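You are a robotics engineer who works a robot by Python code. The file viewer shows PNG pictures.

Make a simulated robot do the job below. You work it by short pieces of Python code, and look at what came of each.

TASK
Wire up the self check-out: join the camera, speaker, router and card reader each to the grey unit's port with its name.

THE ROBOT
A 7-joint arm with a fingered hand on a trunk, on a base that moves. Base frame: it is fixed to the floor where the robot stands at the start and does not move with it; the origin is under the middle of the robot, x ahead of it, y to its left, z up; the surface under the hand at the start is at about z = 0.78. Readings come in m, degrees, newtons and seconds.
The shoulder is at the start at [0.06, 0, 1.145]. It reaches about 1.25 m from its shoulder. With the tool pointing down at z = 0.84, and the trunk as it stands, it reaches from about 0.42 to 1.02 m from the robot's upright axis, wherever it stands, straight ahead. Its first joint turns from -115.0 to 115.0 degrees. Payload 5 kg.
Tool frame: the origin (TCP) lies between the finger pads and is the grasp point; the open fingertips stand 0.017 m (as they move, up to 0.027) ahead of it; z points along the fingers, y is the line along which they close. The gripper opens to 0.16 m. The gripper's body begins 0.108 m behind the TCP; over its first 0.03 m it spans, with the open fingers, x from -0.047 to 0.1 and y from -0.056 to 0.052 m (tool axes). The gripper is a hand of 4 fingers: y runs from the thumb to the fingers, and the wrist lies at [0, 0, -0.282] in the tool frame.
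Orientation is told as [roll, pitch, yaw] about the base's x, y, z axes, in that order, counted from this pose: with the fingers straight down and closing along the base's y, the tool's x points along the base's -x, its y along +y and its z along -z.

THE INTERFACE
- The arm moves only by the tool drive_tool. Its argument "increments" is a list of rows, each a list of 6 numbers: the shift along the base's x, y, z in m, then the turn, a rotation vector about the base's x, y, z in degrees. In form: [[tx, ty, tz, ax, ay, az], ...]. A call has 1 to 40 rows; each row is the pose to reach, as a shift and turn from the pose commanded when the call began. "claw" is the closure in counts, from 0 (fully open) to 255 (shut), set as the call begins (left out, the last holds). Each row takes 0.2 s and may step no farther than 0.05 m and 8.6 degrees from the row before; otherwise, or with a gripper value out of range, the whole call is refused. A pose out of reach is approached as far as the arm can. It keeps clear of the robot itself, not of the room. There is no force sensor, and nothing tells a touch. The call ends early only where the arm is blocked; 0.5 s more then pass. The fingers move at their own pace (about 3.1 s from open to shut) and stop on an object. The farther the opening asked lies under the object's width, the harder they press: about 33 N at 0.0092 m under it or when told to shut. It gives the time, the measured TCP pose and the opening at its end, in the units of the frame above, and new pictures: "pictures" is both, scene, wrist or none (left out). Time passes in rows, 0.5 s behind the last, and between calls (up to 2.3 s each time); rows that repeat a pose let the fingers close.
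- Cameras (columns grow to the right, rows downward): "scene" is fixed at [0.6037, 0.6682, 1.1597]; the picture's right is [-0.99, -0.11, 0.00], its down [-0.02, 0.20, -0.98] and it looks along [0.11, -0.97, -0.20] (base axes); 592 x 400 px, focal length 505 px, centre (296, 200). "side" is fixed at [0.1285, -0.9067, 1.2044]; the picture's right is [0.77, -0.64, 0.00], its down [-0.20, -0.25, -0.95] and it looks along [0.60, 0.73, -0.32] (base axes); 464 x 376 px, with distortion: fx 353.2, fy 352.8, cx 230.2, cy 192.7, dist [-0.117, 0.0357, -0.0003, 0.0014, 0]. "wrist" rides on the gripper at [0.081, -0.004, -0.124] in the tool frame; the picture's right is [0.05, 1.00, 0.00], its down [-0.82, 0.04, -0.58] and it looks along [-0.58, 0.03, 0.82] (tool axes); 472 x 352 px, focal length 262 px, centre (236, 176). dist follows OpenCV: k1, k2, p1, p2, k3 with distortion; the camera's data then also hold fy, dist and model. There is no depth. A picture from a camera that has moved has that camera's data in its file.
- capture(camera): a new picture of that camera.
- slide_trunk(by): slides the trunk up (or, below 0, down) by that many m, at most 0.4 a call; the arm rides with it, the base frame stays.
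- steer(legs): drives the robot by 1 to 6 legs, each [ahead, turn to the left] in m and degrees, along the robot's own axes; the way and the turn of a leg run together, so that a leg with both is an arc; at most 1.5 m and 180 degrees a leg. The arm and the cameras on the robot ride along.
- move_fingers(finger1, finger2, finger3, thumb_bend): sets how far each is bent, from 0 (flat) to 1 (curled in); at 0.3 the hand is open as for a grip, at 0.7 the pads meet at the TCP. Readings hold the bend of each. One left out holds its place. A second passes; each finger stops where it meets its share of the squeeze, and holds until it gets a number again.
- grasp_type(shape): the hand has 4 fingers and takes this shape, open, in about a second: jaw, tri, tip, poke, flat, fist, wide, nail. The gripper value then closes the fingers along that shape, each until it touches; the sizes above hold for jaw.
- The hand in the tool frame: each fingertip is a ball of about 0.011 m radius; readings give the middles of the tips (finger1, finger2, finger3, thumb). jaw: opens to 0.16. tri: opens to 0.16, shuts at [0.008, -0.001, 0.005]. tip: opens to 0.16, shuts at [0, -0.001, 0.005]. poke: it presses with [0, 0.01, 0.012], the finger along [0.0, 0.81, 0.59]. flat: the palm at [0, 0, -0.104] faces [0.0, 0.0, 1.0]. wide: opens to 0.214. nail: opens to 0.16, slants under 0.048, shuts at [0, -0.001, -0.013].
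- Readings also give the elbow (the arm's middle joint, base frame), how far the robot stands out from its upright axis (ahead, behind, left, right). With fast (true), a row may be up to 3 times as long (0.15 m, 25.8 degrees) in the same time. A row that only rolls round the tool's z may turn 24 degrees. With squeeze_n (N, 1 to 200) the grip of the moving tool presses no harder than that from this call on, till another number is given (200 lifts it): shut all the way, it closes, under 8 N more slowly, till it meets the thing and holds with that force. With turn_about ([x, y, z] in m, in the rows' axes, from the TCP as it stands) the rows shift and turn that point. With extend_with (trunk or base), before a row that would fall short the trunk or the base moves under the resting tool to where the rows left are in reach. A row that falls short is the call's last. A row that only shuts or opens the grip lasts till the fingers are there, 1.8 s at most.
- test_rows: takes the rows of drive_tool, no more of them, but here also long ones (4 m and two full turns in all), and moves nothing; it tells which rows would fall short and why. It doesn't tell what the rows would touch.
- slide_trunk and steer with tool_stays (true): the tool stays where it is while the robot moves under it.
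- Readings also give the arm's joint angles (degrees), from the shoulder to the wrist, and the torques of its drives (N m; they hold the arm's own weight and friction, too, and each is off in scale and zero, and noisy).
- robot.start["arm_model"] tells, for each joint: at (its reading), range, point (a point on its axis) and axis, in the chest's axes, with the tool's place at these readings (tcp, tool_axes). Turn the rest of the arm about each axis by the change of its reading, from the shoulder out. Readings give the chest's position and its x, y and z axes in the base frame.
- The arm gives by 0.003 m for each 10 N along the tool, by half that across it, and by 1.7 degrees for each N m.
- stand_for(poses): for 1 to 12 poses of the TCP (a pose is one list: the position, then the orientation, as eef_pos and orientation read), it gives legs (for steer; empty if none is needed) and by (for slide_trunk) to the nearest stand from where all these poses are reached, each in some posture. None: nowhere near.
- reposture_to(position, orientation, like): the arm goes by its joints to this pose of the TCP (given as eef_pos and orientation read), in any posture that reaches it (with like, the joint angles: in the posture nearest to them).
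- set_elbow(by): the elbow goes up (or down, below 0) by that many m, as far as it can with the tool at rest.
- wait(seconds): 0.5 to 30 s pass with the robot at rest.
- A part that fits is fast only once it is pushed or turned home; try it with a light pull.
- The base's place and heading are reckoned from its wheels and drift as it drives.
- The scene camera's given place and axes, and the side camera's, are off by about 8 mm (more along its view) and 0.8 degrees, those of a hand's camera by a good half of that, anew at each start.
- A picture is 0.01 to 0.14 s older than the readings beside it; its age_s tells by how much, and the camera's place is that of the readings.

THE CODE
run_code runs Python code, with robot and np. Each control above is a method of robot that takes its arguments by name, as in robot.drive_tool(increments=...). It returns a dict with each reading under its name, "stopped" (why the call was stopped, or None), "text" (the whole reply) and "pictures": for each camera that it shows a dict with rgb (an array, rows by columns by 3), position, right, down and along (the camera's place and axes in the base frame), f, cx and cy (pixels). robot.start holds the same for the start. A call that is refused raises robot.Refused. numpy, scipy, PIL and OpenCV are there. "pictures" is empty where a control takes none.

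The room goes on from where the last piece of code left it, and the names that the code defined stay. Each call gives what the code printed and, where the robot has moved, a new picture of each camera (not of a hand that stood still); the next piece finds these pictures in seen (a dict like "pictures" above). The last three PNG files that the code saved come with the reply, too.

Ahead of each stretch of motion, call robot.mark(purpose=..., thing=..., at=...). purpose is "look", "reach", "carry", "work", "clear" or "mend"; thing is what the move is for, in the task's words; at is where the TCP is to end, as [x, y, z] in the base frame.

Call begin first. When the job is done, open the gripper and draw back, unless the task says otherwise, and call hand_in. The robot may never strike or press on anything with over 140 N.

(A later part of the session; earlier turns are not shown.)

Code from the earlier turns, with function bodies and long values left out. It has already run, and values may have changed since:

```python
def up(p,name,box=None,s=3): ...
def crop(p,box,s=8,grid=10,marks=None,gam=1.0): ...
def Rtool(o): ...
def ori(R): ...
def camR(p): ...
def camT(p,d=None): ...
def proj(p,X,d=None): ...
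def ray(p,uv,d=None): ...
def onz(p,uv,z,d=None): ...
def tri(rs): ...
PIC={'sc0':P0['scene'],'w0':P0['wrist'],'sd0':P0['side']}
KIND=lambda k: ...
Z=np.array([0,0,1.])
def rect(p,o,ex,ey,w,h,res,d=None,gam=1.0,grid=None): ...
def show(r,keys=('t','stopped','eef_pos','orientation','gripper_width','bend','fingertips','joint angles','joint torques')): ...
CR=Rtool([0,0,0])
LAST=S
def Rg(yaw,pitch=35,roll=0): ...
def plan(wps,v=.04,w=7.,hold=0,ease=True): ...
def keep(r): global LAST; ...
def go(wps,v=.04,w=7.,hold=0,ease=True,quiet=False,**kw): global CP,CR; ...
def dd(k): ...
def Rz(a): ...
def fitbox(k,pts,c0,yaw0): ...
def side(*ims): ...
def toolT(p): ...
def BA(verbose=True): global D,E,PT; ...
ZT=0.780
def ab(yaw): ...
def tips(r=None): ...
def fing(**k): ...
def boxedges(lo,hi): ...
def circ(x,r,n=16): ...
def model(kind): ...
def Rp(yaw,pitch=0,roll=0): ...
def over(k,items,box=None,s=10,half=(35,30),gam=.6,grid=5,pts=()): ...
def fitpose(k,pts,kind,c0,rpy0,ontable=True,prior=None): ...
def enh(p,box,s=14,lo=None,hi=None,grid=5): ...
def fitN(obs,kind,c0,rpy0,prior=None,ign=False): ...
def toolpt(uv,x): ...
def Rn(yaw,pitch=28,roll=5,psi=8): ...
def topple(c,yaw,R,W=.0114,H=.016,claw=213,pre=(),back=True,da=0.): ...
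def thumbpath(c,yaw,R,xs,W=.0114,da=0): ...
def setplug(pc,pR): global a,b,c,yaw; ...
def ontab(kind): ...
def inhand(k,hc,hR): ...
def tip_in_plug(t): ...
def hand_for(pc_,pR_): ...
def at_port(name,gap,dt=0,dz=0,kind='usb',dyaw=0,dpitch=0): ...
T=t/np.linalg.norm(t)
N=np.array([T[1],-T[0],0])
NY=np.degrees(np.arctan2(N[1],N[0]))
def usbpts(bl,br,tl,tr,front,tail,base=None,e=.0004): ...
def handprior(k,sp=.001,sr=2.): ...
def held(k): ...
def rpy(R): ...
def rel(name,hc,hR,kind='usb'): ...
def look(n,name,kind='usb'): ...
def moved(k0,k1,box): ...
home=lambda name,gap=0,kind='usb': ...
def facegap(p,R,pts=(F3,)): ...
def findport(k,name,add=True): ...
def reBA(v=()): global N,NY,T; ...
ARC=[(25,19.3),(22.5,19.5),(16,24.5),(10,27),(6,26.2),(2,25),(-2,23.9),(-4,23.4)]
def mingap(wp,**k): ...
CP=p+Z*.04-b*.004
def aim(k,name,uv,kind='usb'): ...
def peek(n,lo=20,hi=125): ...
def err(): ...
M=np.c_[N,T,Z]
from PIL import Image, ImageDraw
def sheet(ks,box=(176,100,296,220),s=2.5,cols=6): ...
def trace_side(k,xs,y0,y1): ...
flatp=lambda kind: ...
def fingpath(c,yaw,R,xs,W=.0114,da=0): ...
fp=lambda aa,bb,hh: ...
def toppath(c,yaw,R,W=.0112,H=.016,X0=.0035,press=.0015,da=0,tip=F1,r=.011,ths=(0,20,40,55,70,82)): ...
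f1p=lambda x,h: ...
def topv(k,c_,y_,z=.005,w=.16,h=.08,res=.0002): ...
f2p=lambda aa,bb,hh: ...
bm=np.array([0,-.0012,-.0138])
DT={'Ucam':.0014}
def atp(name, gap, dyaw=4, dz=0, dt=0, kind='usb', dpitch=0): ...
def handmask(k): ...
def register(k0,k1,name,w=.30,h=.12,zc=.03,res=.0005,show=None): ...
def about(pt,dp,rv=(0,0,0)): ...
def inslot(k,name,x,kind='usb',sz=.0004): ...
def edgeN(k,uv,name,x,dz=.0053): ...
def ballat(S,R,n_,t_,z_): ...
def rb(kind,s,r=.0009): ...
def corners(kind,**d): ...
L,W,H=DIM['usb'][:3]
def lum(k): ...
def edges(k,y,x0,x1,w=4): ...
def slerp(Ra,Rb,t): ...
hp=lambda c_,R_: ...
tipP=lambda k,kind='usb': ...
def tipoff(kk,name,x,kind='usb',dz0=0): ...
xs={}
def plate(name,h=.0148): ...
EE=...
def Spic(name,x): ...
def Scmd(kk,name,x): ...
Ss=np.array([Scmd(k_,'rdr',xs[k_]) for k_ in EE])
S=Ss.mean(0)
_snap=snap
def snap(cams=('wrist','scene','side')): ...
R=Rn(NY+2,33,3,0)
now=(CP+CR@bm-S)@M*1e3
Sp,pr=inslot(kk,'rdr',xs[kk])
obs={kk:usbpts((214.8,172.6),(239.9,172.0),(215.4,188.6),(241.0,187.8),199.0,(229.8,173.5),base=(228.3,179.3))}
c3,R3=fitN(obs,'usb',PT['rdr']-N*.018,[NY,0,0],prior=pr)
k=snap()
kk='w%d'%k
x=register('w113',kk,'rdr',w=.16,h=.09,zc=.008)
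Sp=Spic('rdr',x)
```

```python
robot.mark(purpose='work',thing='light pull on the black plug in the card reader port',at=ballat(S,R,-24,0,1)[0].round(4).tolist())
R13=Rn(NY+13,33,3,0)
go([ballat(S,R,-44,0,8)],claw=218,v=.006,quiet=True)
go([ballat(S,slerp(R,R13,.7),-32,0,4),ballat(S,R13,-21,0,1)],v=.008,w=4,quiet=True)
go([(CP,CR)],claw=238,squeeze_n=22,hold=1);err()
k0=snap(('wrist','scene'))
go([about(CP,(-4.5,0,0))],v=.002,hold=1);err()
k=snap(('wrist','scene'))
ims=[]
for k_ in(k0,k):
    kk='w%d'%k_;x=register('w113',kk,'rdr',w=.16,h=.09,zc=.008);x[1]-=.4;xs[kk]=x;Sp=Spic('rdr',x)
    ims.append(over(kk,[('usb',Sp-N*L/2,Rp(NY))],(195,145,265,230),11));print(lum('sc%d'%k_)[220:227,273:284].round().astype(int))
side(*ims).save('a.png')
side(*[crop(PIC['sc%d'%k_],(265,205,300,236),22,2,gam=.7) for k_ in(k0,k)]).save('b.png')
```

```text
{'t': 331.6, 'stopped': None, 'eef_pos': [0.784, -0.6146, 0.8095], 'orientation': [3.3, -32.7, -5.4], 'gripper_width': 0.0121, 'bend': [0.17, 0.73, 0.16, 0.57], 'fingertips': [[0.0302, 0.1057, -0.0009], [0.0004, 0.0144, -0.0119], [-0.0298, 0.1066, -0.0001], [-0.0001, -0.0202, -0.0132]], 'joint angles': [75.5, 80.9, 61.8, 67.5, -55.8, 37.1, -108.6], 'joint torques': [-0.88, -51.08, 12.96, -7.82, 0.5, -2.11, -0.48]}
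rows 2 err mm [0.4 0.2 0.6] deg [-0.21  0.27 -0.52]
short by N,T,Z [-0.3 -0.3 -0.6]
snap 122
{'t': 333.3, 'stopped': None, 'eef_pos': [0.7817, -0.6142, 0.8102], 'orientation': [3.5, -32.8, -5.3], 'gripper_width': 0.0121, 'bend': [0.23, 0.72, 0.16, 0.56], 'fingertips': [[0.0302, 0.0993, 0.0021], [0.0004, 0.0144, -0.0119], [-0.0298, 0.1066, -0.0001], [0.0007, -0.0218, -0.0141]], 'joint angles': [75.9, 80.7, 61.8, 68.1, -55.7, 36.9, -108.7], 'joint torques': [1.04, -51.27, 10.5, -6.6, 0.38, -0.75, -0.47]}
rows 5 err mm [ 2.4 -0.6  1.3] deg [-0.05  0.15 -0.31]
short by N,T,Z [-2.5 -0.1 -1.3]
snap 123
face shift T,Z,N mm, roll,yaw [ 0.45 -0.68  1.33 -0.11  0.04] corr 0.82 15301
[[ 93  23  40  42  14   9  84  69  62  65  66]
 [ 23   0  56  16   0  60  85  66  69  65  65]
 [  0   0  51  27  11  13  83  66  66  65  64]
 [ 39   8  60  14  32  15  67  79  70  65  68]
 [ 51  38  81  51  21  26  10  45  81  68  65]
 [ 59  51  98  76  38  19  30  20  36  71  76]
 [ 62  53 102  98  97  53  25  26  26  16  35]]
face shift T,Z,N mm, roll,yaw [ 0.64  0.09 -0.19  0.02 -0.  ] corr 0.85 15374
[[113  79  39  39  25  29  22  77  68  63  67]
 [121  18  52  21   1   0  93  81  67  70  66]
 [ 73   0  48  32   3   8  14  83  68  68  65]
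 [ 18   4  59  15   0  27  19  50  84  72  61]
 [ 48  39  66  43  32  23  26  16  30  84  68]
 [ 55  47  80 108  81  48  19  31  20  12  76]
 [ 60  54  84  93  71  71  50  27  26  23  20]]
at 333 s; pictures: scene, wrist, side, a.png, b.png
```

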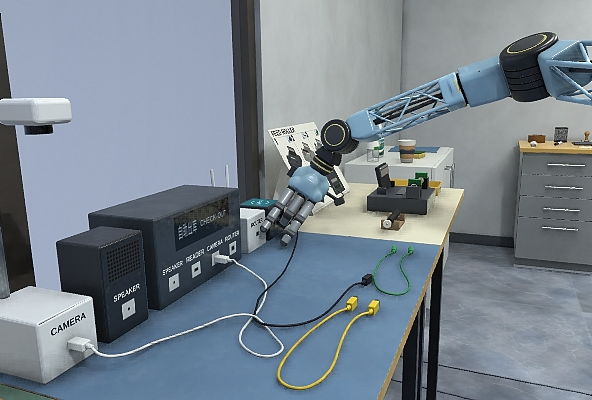

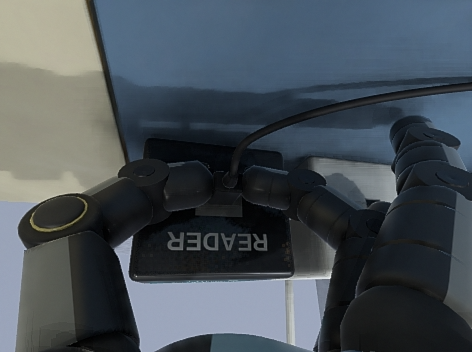

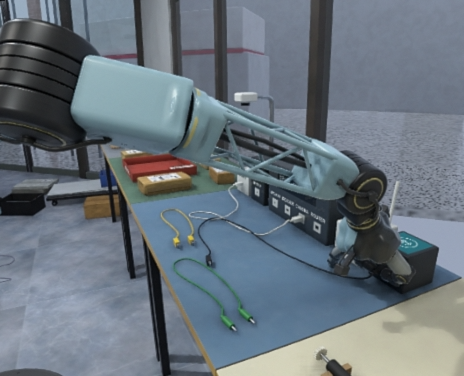

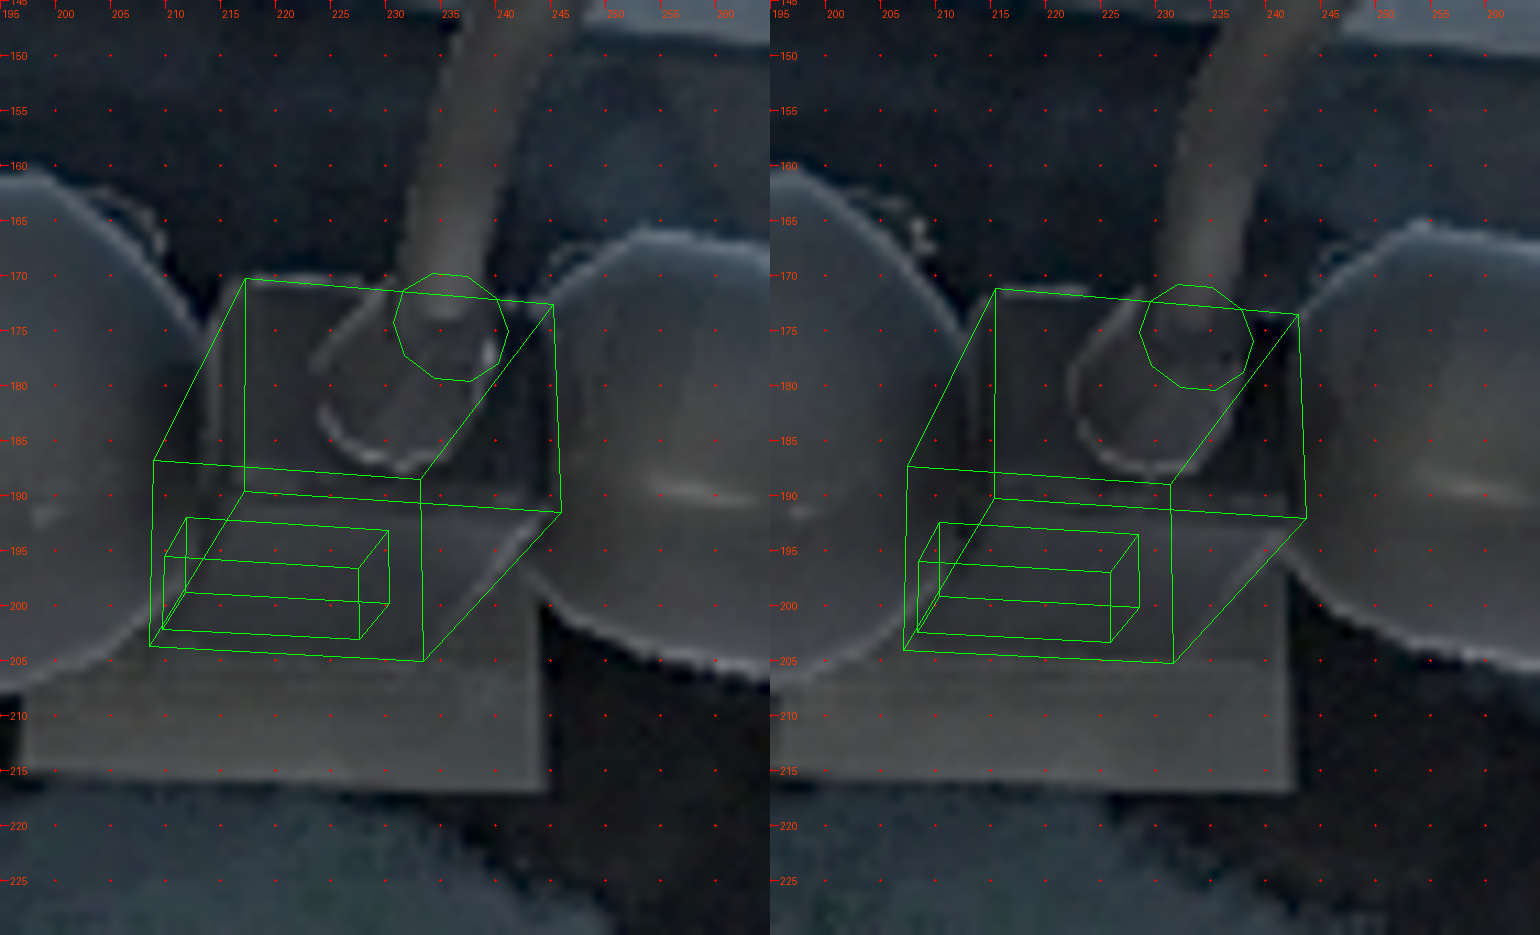

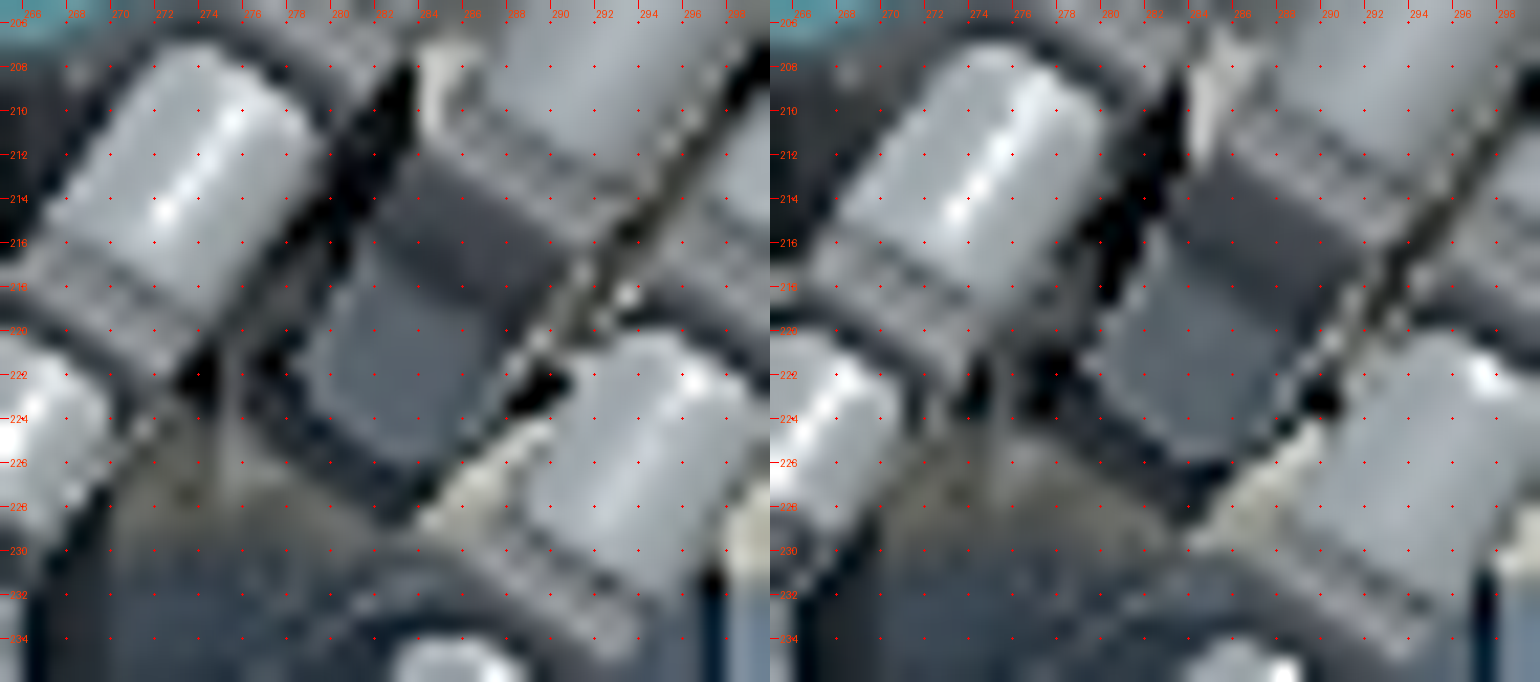

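```python
robot.mark(purpose='clear',thing='black plug in the card reader port',at=ballat(S,R13,-60,0,25)[0].round(4).tolist())
go([about(CP,(2,0,0))],claw=208,quiet=True)
go([ballat(S,R13,-40,0,6),ballat(S,R13,-60,0,28)],v=.014,quiet=True)
k=snap()
crop(PIC['sc%d'%k],(200,230,420,400),7,10,gam=.8).save('a.png')
crop(PIC['sd%d'%k],(150,170,300,290),10,10,gam=.8).save('b.png')
kk='w%d'%k;x=register('w113',kk,'rdr',w=.16,h=.09,zc=.008);x[1]-=.4;xs[kk]=x;Sp=Spic('rdr',x)
over(kk,[('usb',Sp-N*L/2,Rp(NY))],half=(35,30),s=11).save('c.png')
```

```text
snap 124
face shift T,Z,N mm, roll,yaw [-2.04  1.09 -2.13 -0.19 -1.27] corr 0.95 9560
at 336 s; pictures: scene, wrist, side, a.png, b.png, c.png
```

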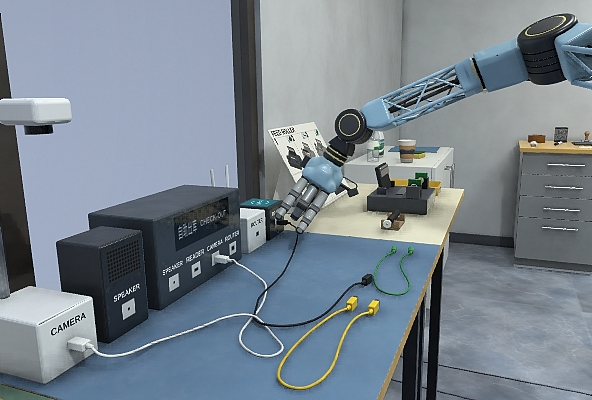

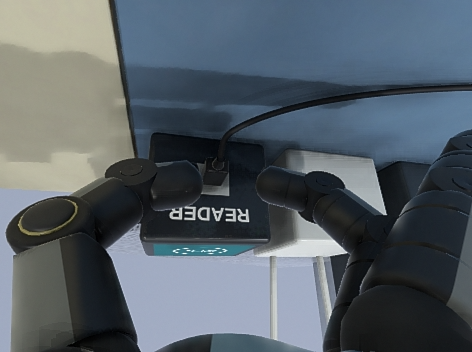

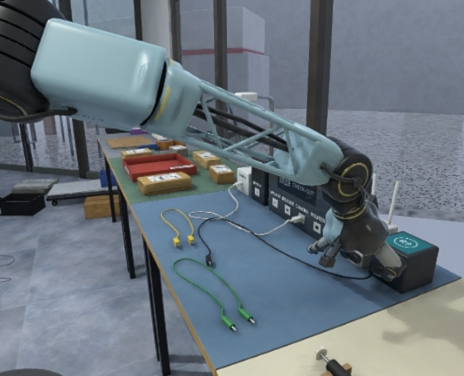

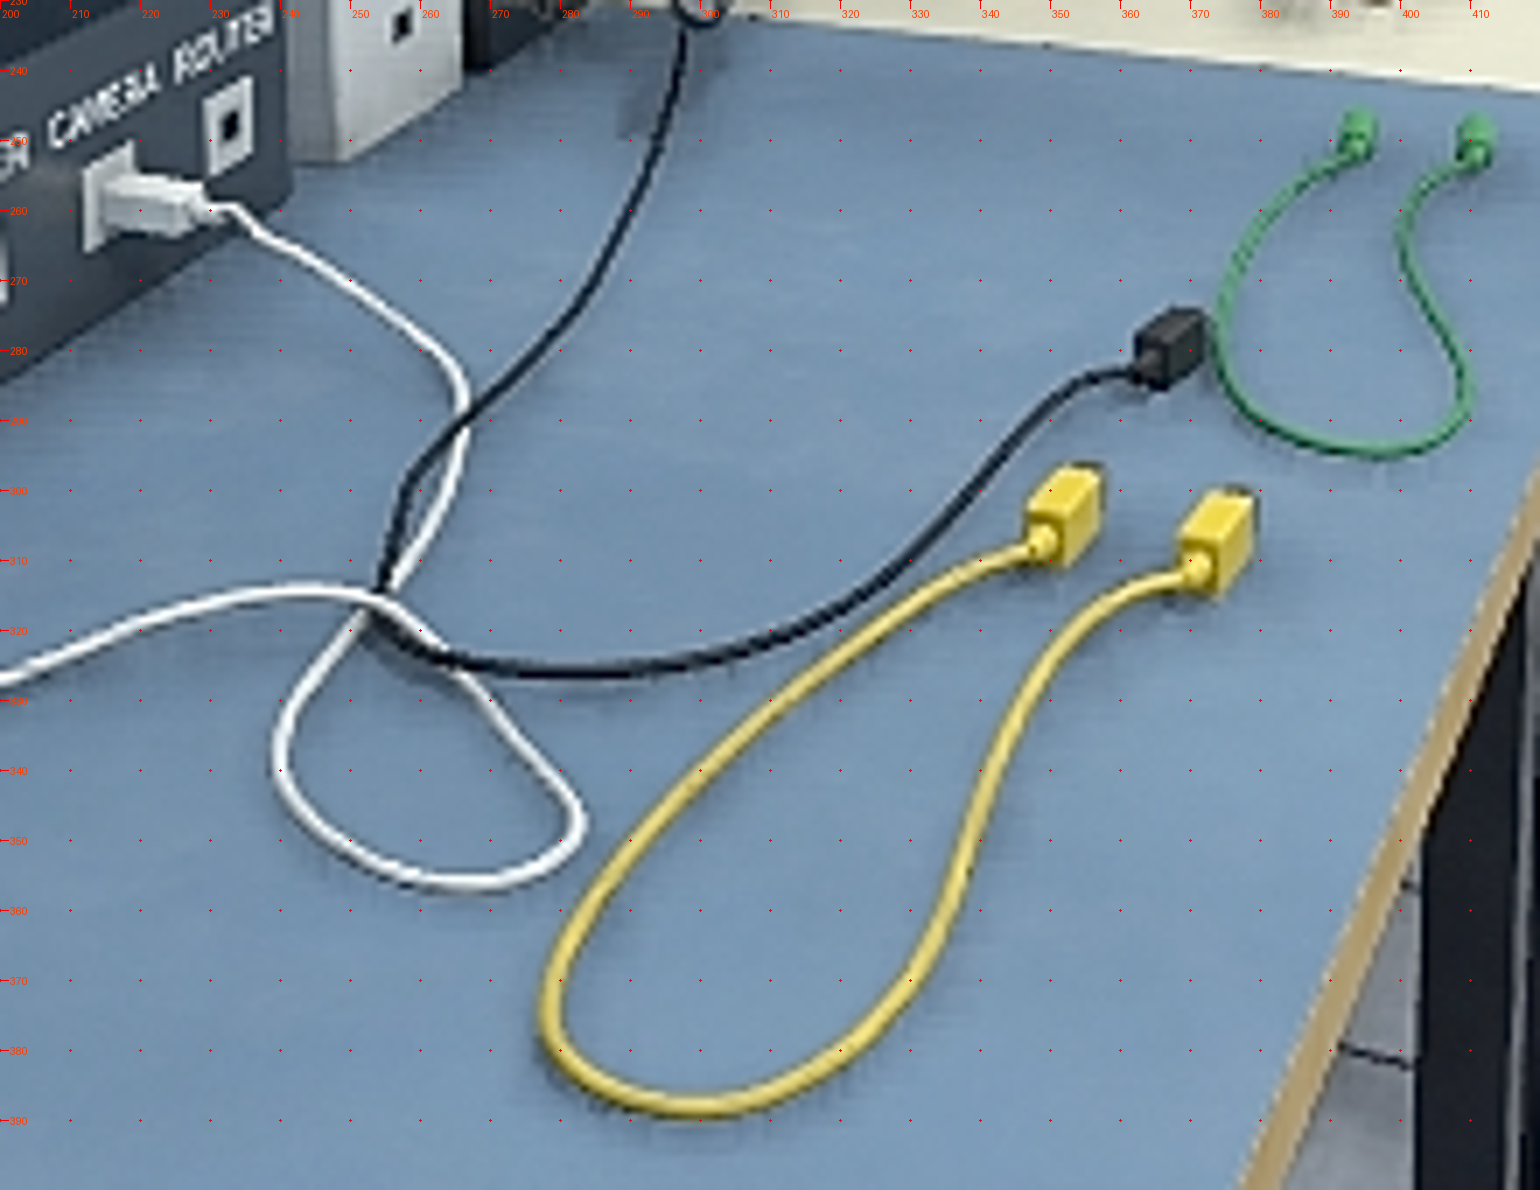

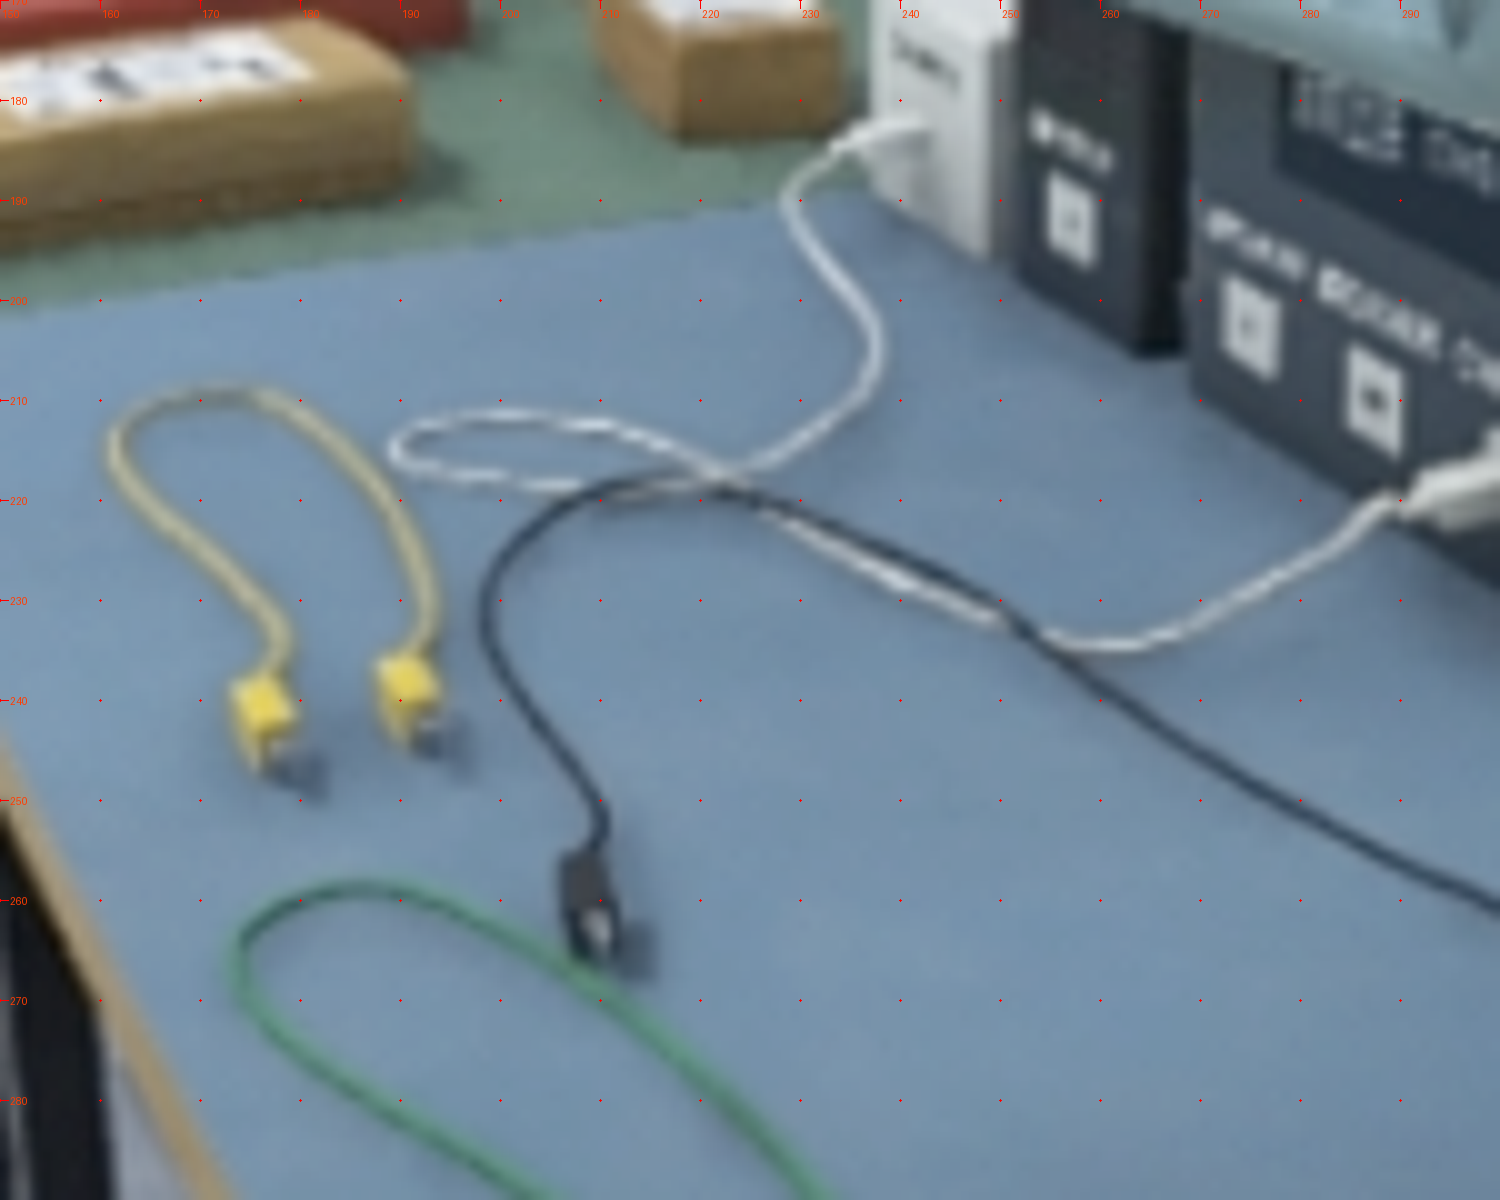

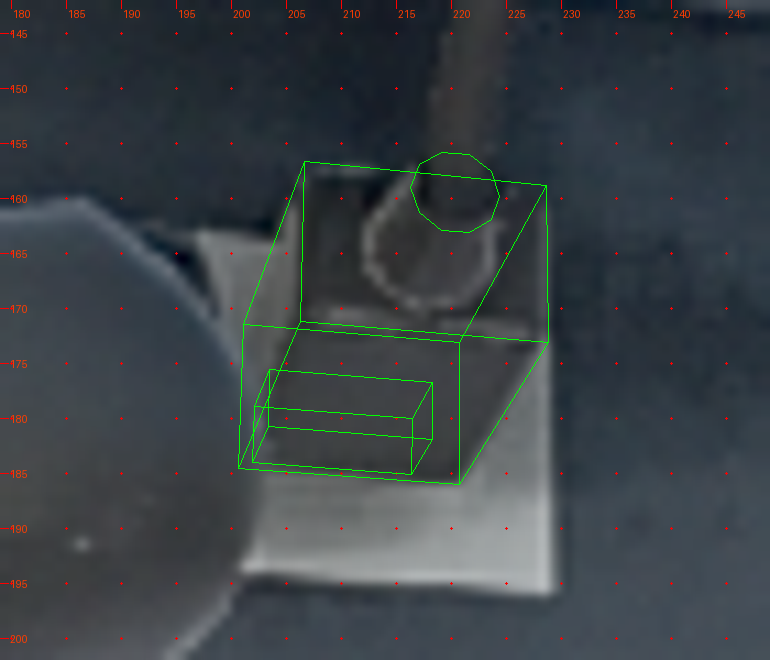

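```python
c0=np.array([.5667,-.2929,ZT+.008])
it=[('usb',c0,Rp(-119,0,90))]
side(over('sc124',it,half=(20,18),s=18),over('sd124',it,half=(20,18),s=18)).save('a.png')
side(over('sc112',it,half=(20,18),s=18),over('w112',it,half=(40,36),s=9)).save('b.png')
o=np.array([.58,-.30,ZT+.002])
side(Image.fromarray(rect(PIC['sc124'],o,np.array([0,-1,0.]),np.array([-1,0,0.]),.36,.30,.0005,dd('sc124'),grid=.02)),Image.fromarray(rect(PIC['sd124'],o,np.array([0,-1,0.]),np.array([-1,0,0.]),.36,.30,.0005,dd('sd124'),grid=.02))).save('c.png')
```

```text
at 336 s; pictures: a.png, b.png, c.png
```

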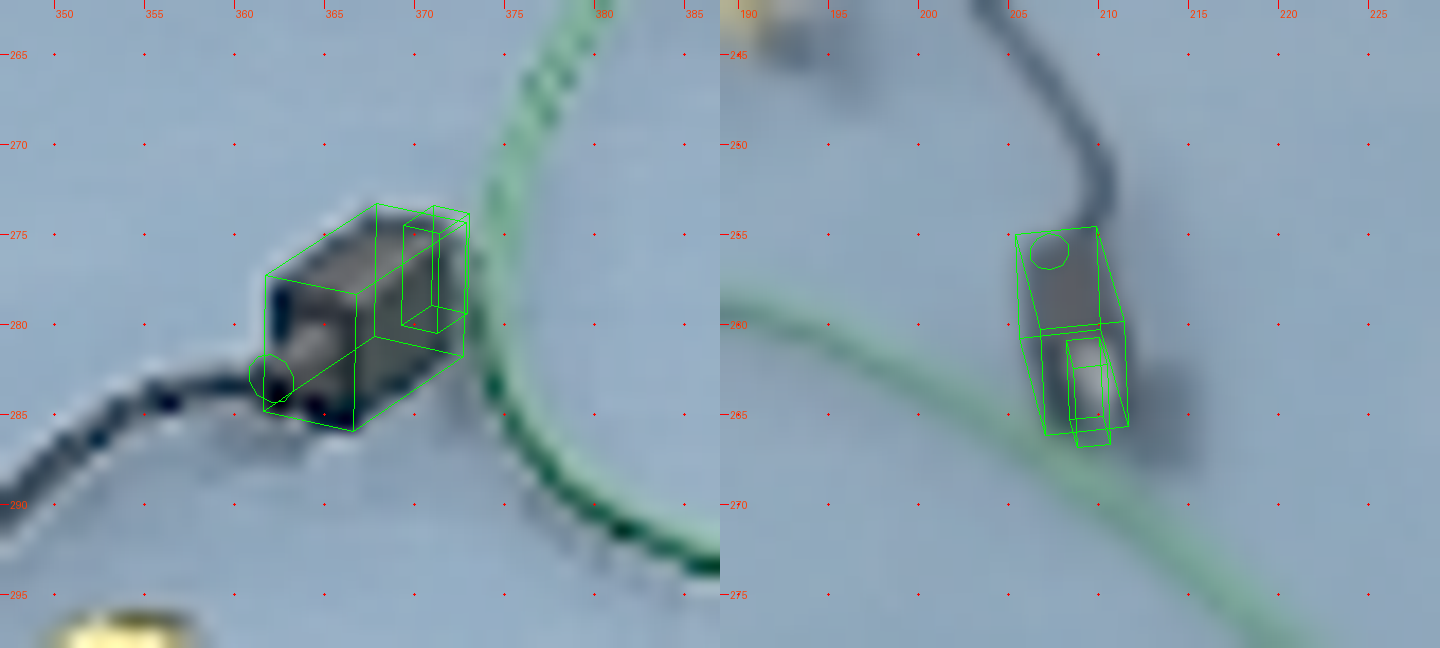

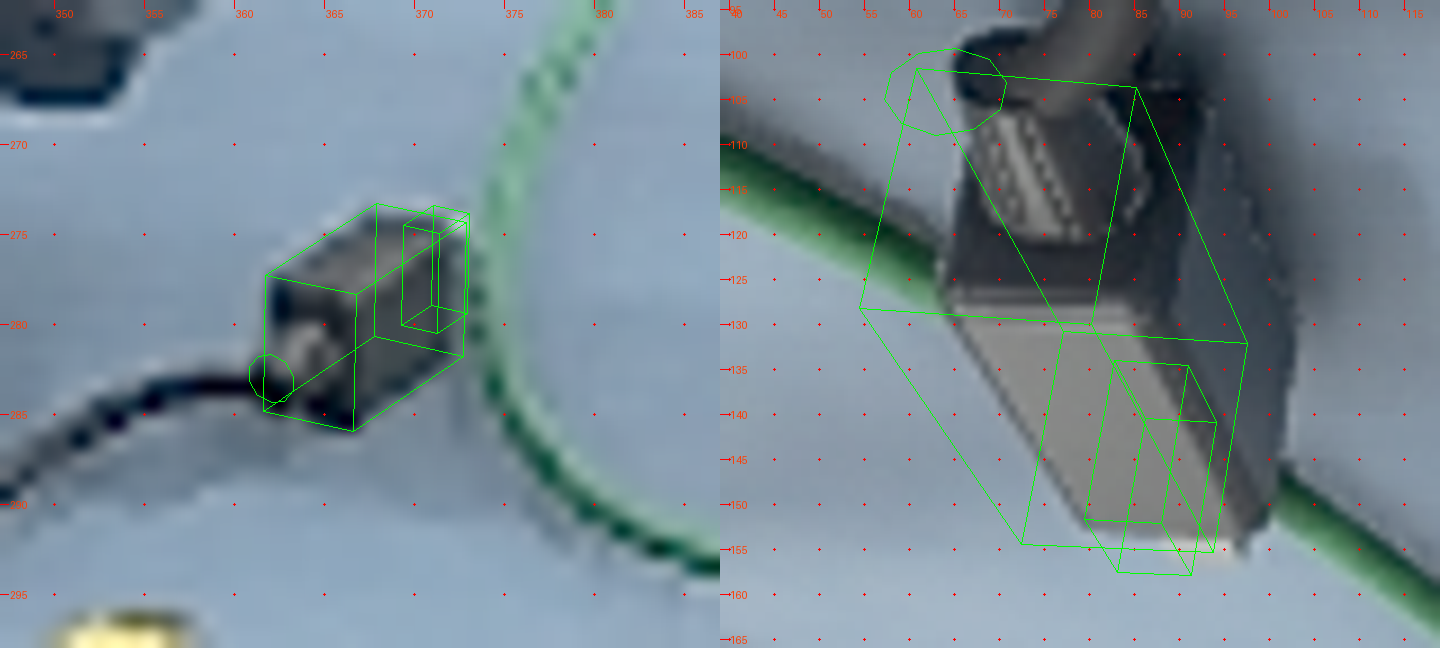

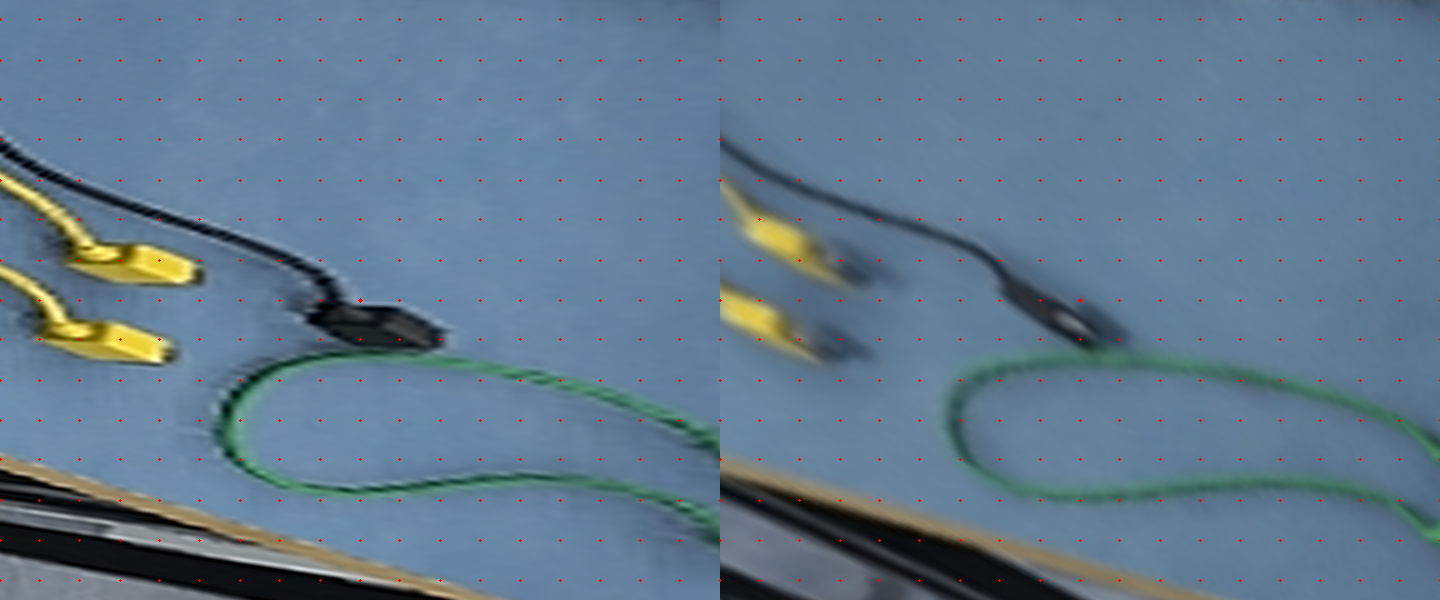

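```python
yaw=-119.;a,b=ab(yaw);c=np.array([.5677,-.2935,ZT])
R=Rn(yaw,28,11,4)
hp_=thumbpath(c,yaw,R,[(26,46)])[0]
wp=[(np.array([.70,-.56,.875]),slerp(CR,R,.2)),(np.array([.64,-.43,.875]),slerp(CR,R,.68)),(hp_[0]+Z*.012+np.array([.004,-.012,0]),slerp(CR,R,.97)),hp_]
print(hp_[0],mingap(wp,v=.04,w=8.),robot.test_rows(increments=plan(wp,v=.04,w=8.))['text'])
robot.mark(purpose='reach',thing='second black USB plug, to lay it flat',at=hp_[0].round(4).tolist())
go(wp,v=.04,w=8.,claw=92,squeeze_n=22)
k=snap()
it=[('usb',c+Z*.008,Rp(yaw,0,90))]
over('w%d'%k,it,half=(40,36),s=12).save('a.png')
```

```text
[ 0.6071 -0.3082  0.8418] 0.065 every row is in reach
fingertips at the last pose, as now bent (base frame): [[0.732, -0.33, 0.864], [0.63, -0.313, 0.856], [0.706, -0.376, 0.893], [0.583, -0.29, 0.849]]
{'t': 340.7, 'stopped': None, 'eef_pos': [0.607, -0.3073, 0.8426], 'orientation': [12.6, -27.4, -120.7], 'gripper_width': 0.0994, 'bend': [0.02, 0.45, 0.01, 0.46], 'fingertips': [[0.0295, 0.124, -0.014], [-0.0002, 0.061, 0.0063], [-0.03, 0.125, -0.0142], [0.0, -0.0643, 0.0041]], 'joint angles': [-17.8, 51.5, -43.8, 115.3, 9.9, 18.6, 6.5], 'joint torques': [1.6, -37.46, -16.32, -8.73, -0.43, -0.72, -0.43]}
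rows 16 err mm [-0.1  0.9  0.8] deg [-0.05 -0.16  0.18]
snap 125
at 341 s; pictures: scene, wrist, side, a.png
```

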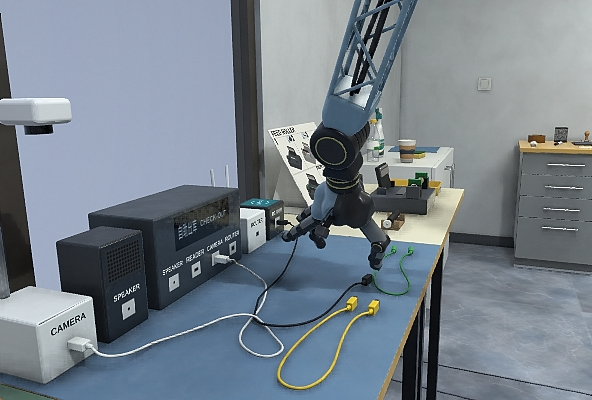

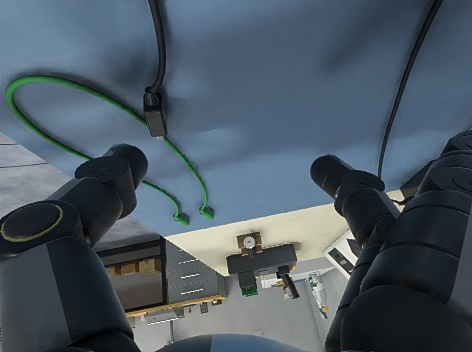

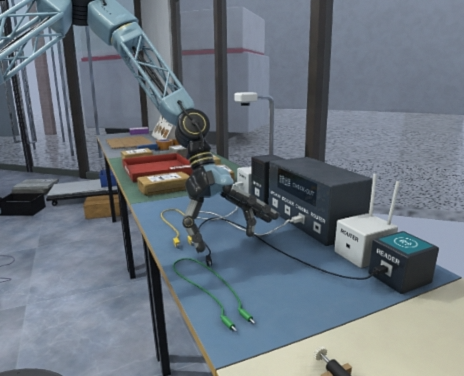

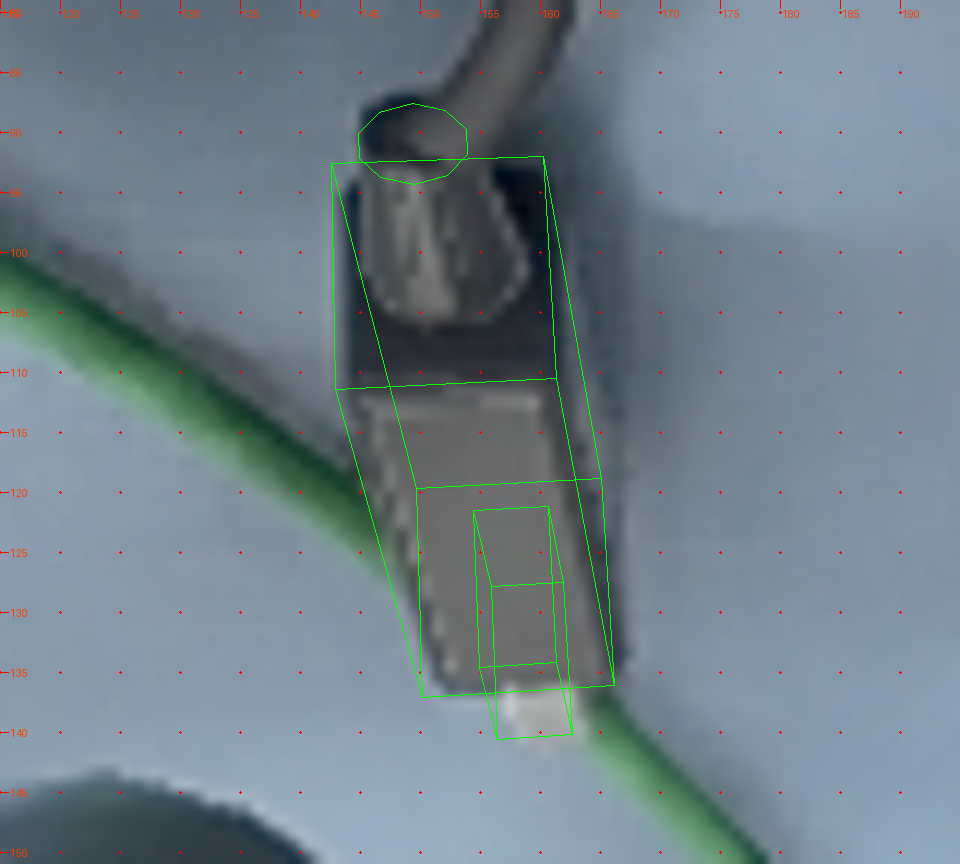

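```python
ims=[Image.fromarray(PIC[k_]['rgb']) for k_ in('w105','w106','w107','w108')]
o=Image.new('RGB',(944,704))
for i,im in enumerate(ims):o.paste(im,((i%2)*472,(i//2)*352))
o.resize((1416,1056),Image.BICUBIC).save('a.png')
topv('w125',c,yaw,z=.003,w=.2,h=.12).save('b.png')
```

```text
at 341 s; pictures: a.png, b.png
```

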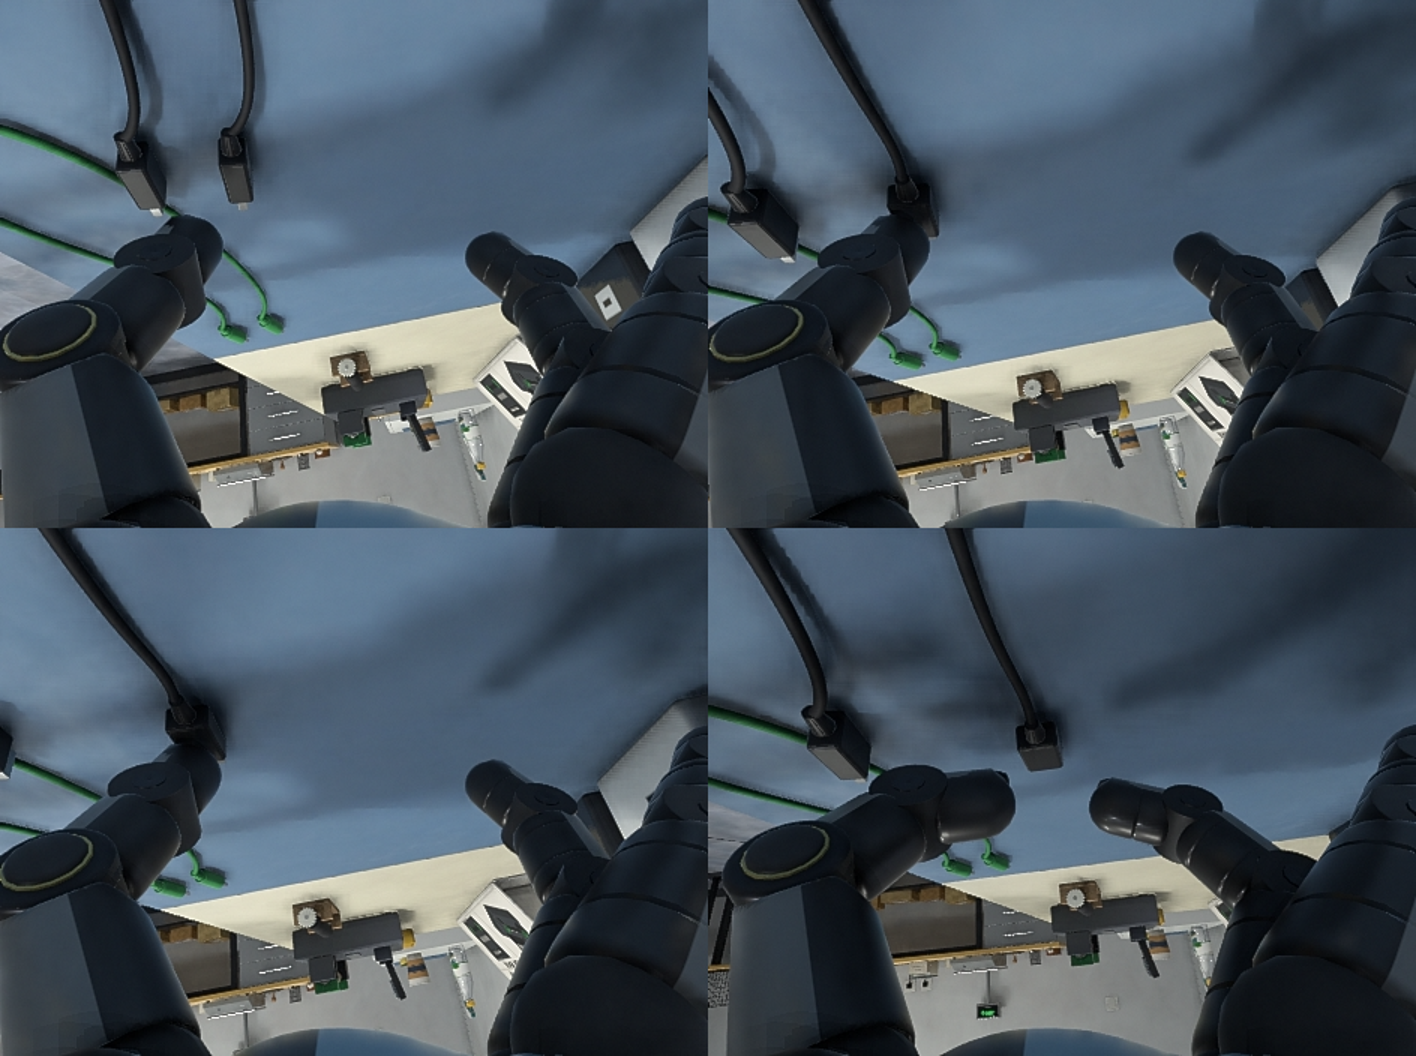

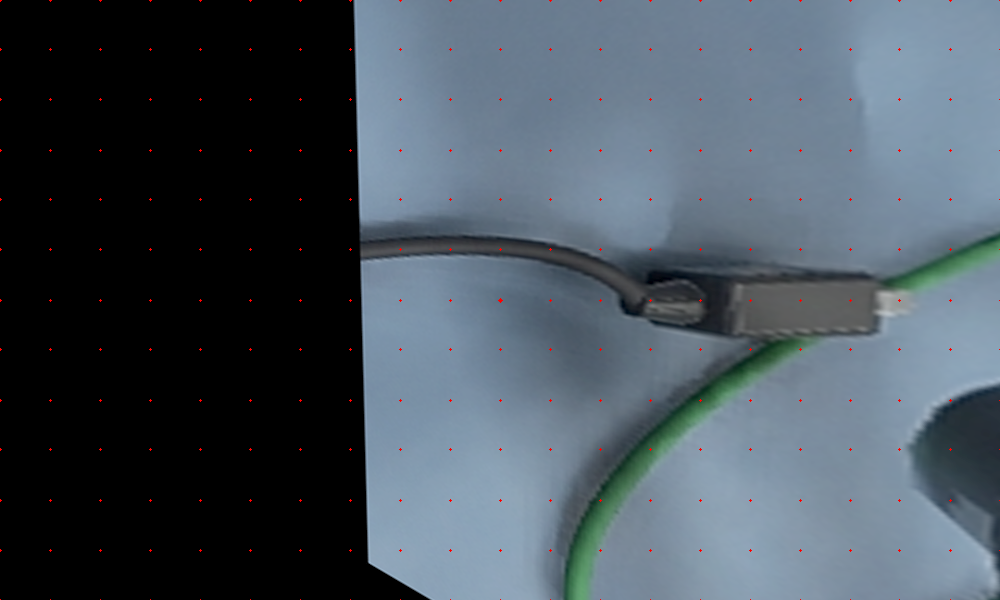

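```python
c=c+b*.0004
robot.mark(purpose='work',thing='lay the second black USB plug flat',at=thumbpath(c,yaw,R,[(-18,22.6)])[0][0].round(4).tolist())
go(thumbpath(c,yaw,R,[(25.5,30)]+ARC+[(-7,22.6),(-20,22.4)],da=-.002),v=[.01,.007,.004]+[.0035]*6+[.004,.006]);err()
k=snap()
side(crop(PIC['w%d'%k],(90,100,190,190),9,10,gam=.6),crop(PIC['sd%d'%k],(195,240,240,280),18,10,gam=.6)).save('a.png')
```

```text
{'t': 344.6, 'stopped': None, 'eef_pos': [0.6506, -0.3295, 0.8192], 'orientation': [12.2, -27.5, -120.4], 'gripper_width': 0.0993, 'bend': [0.02, 0.45, 0.01, 0.46], 'fingertips': [[0.0295, 0.124, -0.014], [-0.0002, 0.061, 0.0063], [-0.03, 0.125, -0.0142], [0.0001, -0.065, 0.0032]], 'joint angles': [-13.9, 55.7, -41.6, 107.7, 10.2, 21.3, 6.5], 'joint torques': [0.8, -41.18, -16.31, -8.26, -0.16, -1.0, -0.35]}
rows 17 err mm [ 2.  -0.6  1. ] deg [0.05 0.19 0.29]
short by N,T,Z [-2.1  0.  -1. ]
snap 126
at 345 s; pictures: scene, wrist, side, a.png
```

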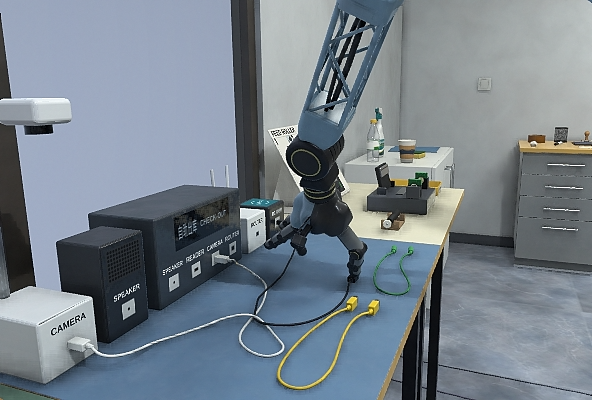

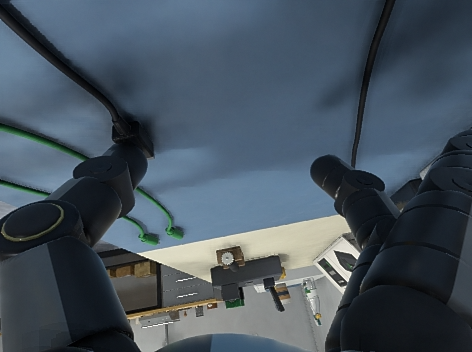

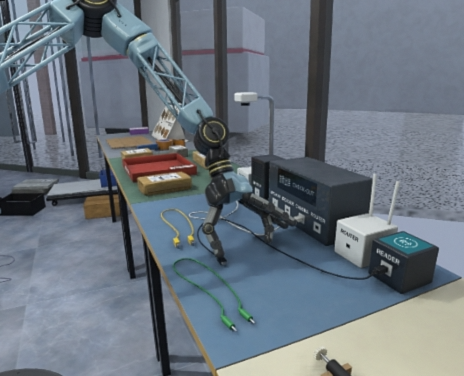

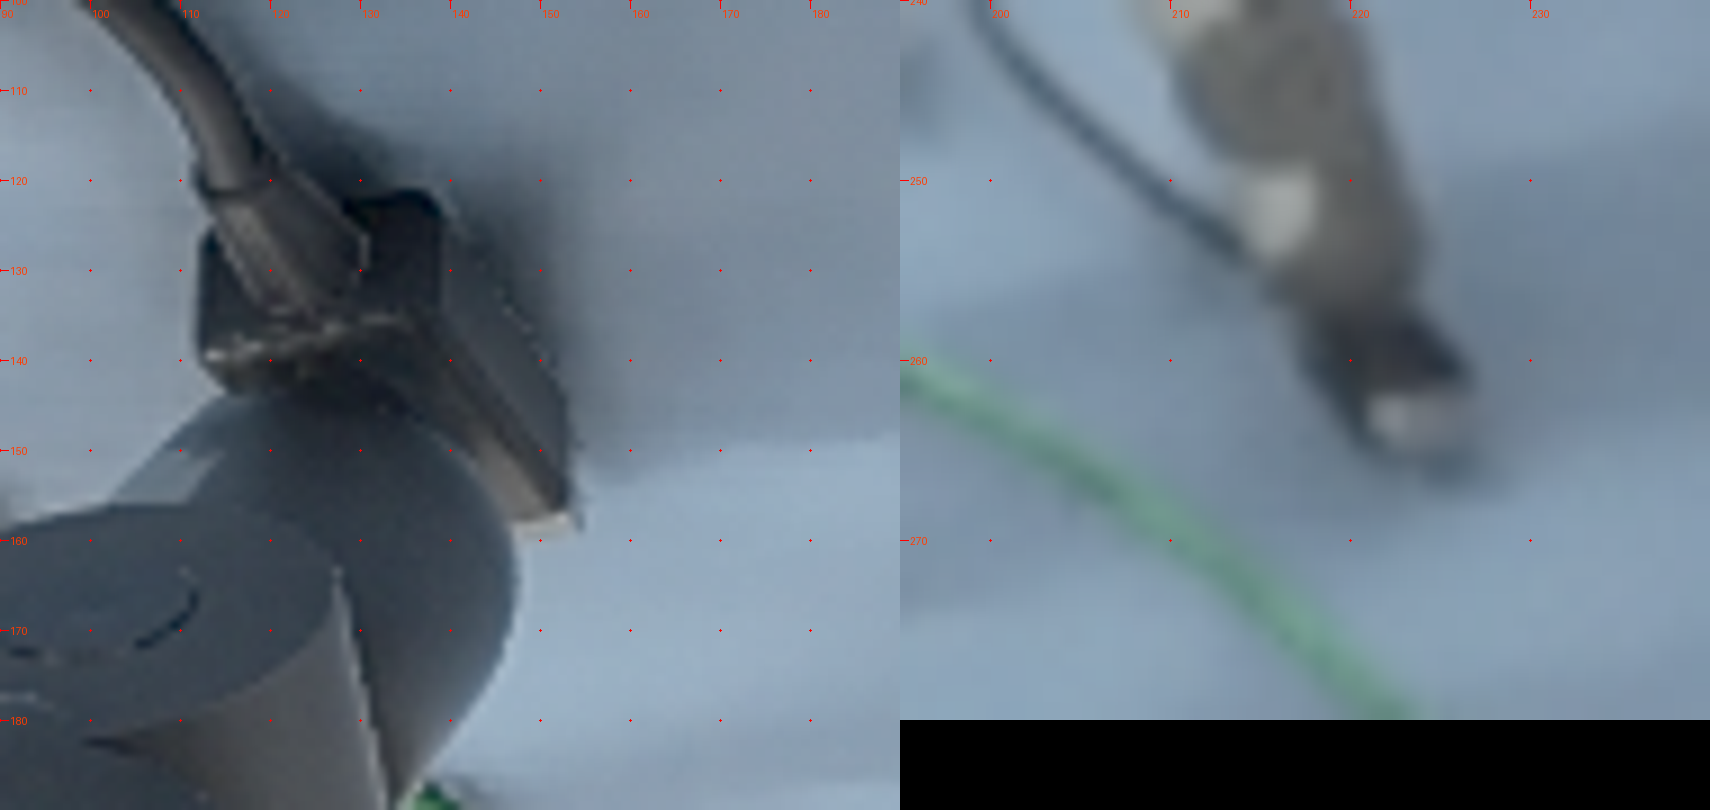

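```python
kk='w126'
obs={kk:usbpts((112.4,125.3),(138.8,120.8),(111.8,140.3),(138.8,135.3),None,(115.6,118.3))}
obs[kk].update({('p',L/2-.0004,W/2-.0004,H/2-.0004):(153.5,157),('p',L/2-.0004,W/2-.0004,-H/2+.0004):(153,143.2)})
pc,pR=fitN(obs,'usb',c+b*.028+Z*.0056,[-115,0,0],prior=ontab('usb'))
side(over(kk,[('usb',pc,pR)],half=(35,30),s=12),over('sd126',[('usb',pc,pR)],half=(18,18),s=20)).save('a.png')
for cl in (200,): pass
```

```text
[   0.5979   -0.309     0.7861 -106.9576    0.8113    0.4392] sd [0.5 0.5 0.4 0.6 0.8 1. ] [ 0.2 -0.2 -1.4 -0.5 -1.  -1.8 -2.2 -1.4  3.6  3.7  0.1 -1.5  0.6  0.9  0.7]
at 345 s; pictures: a.png
```

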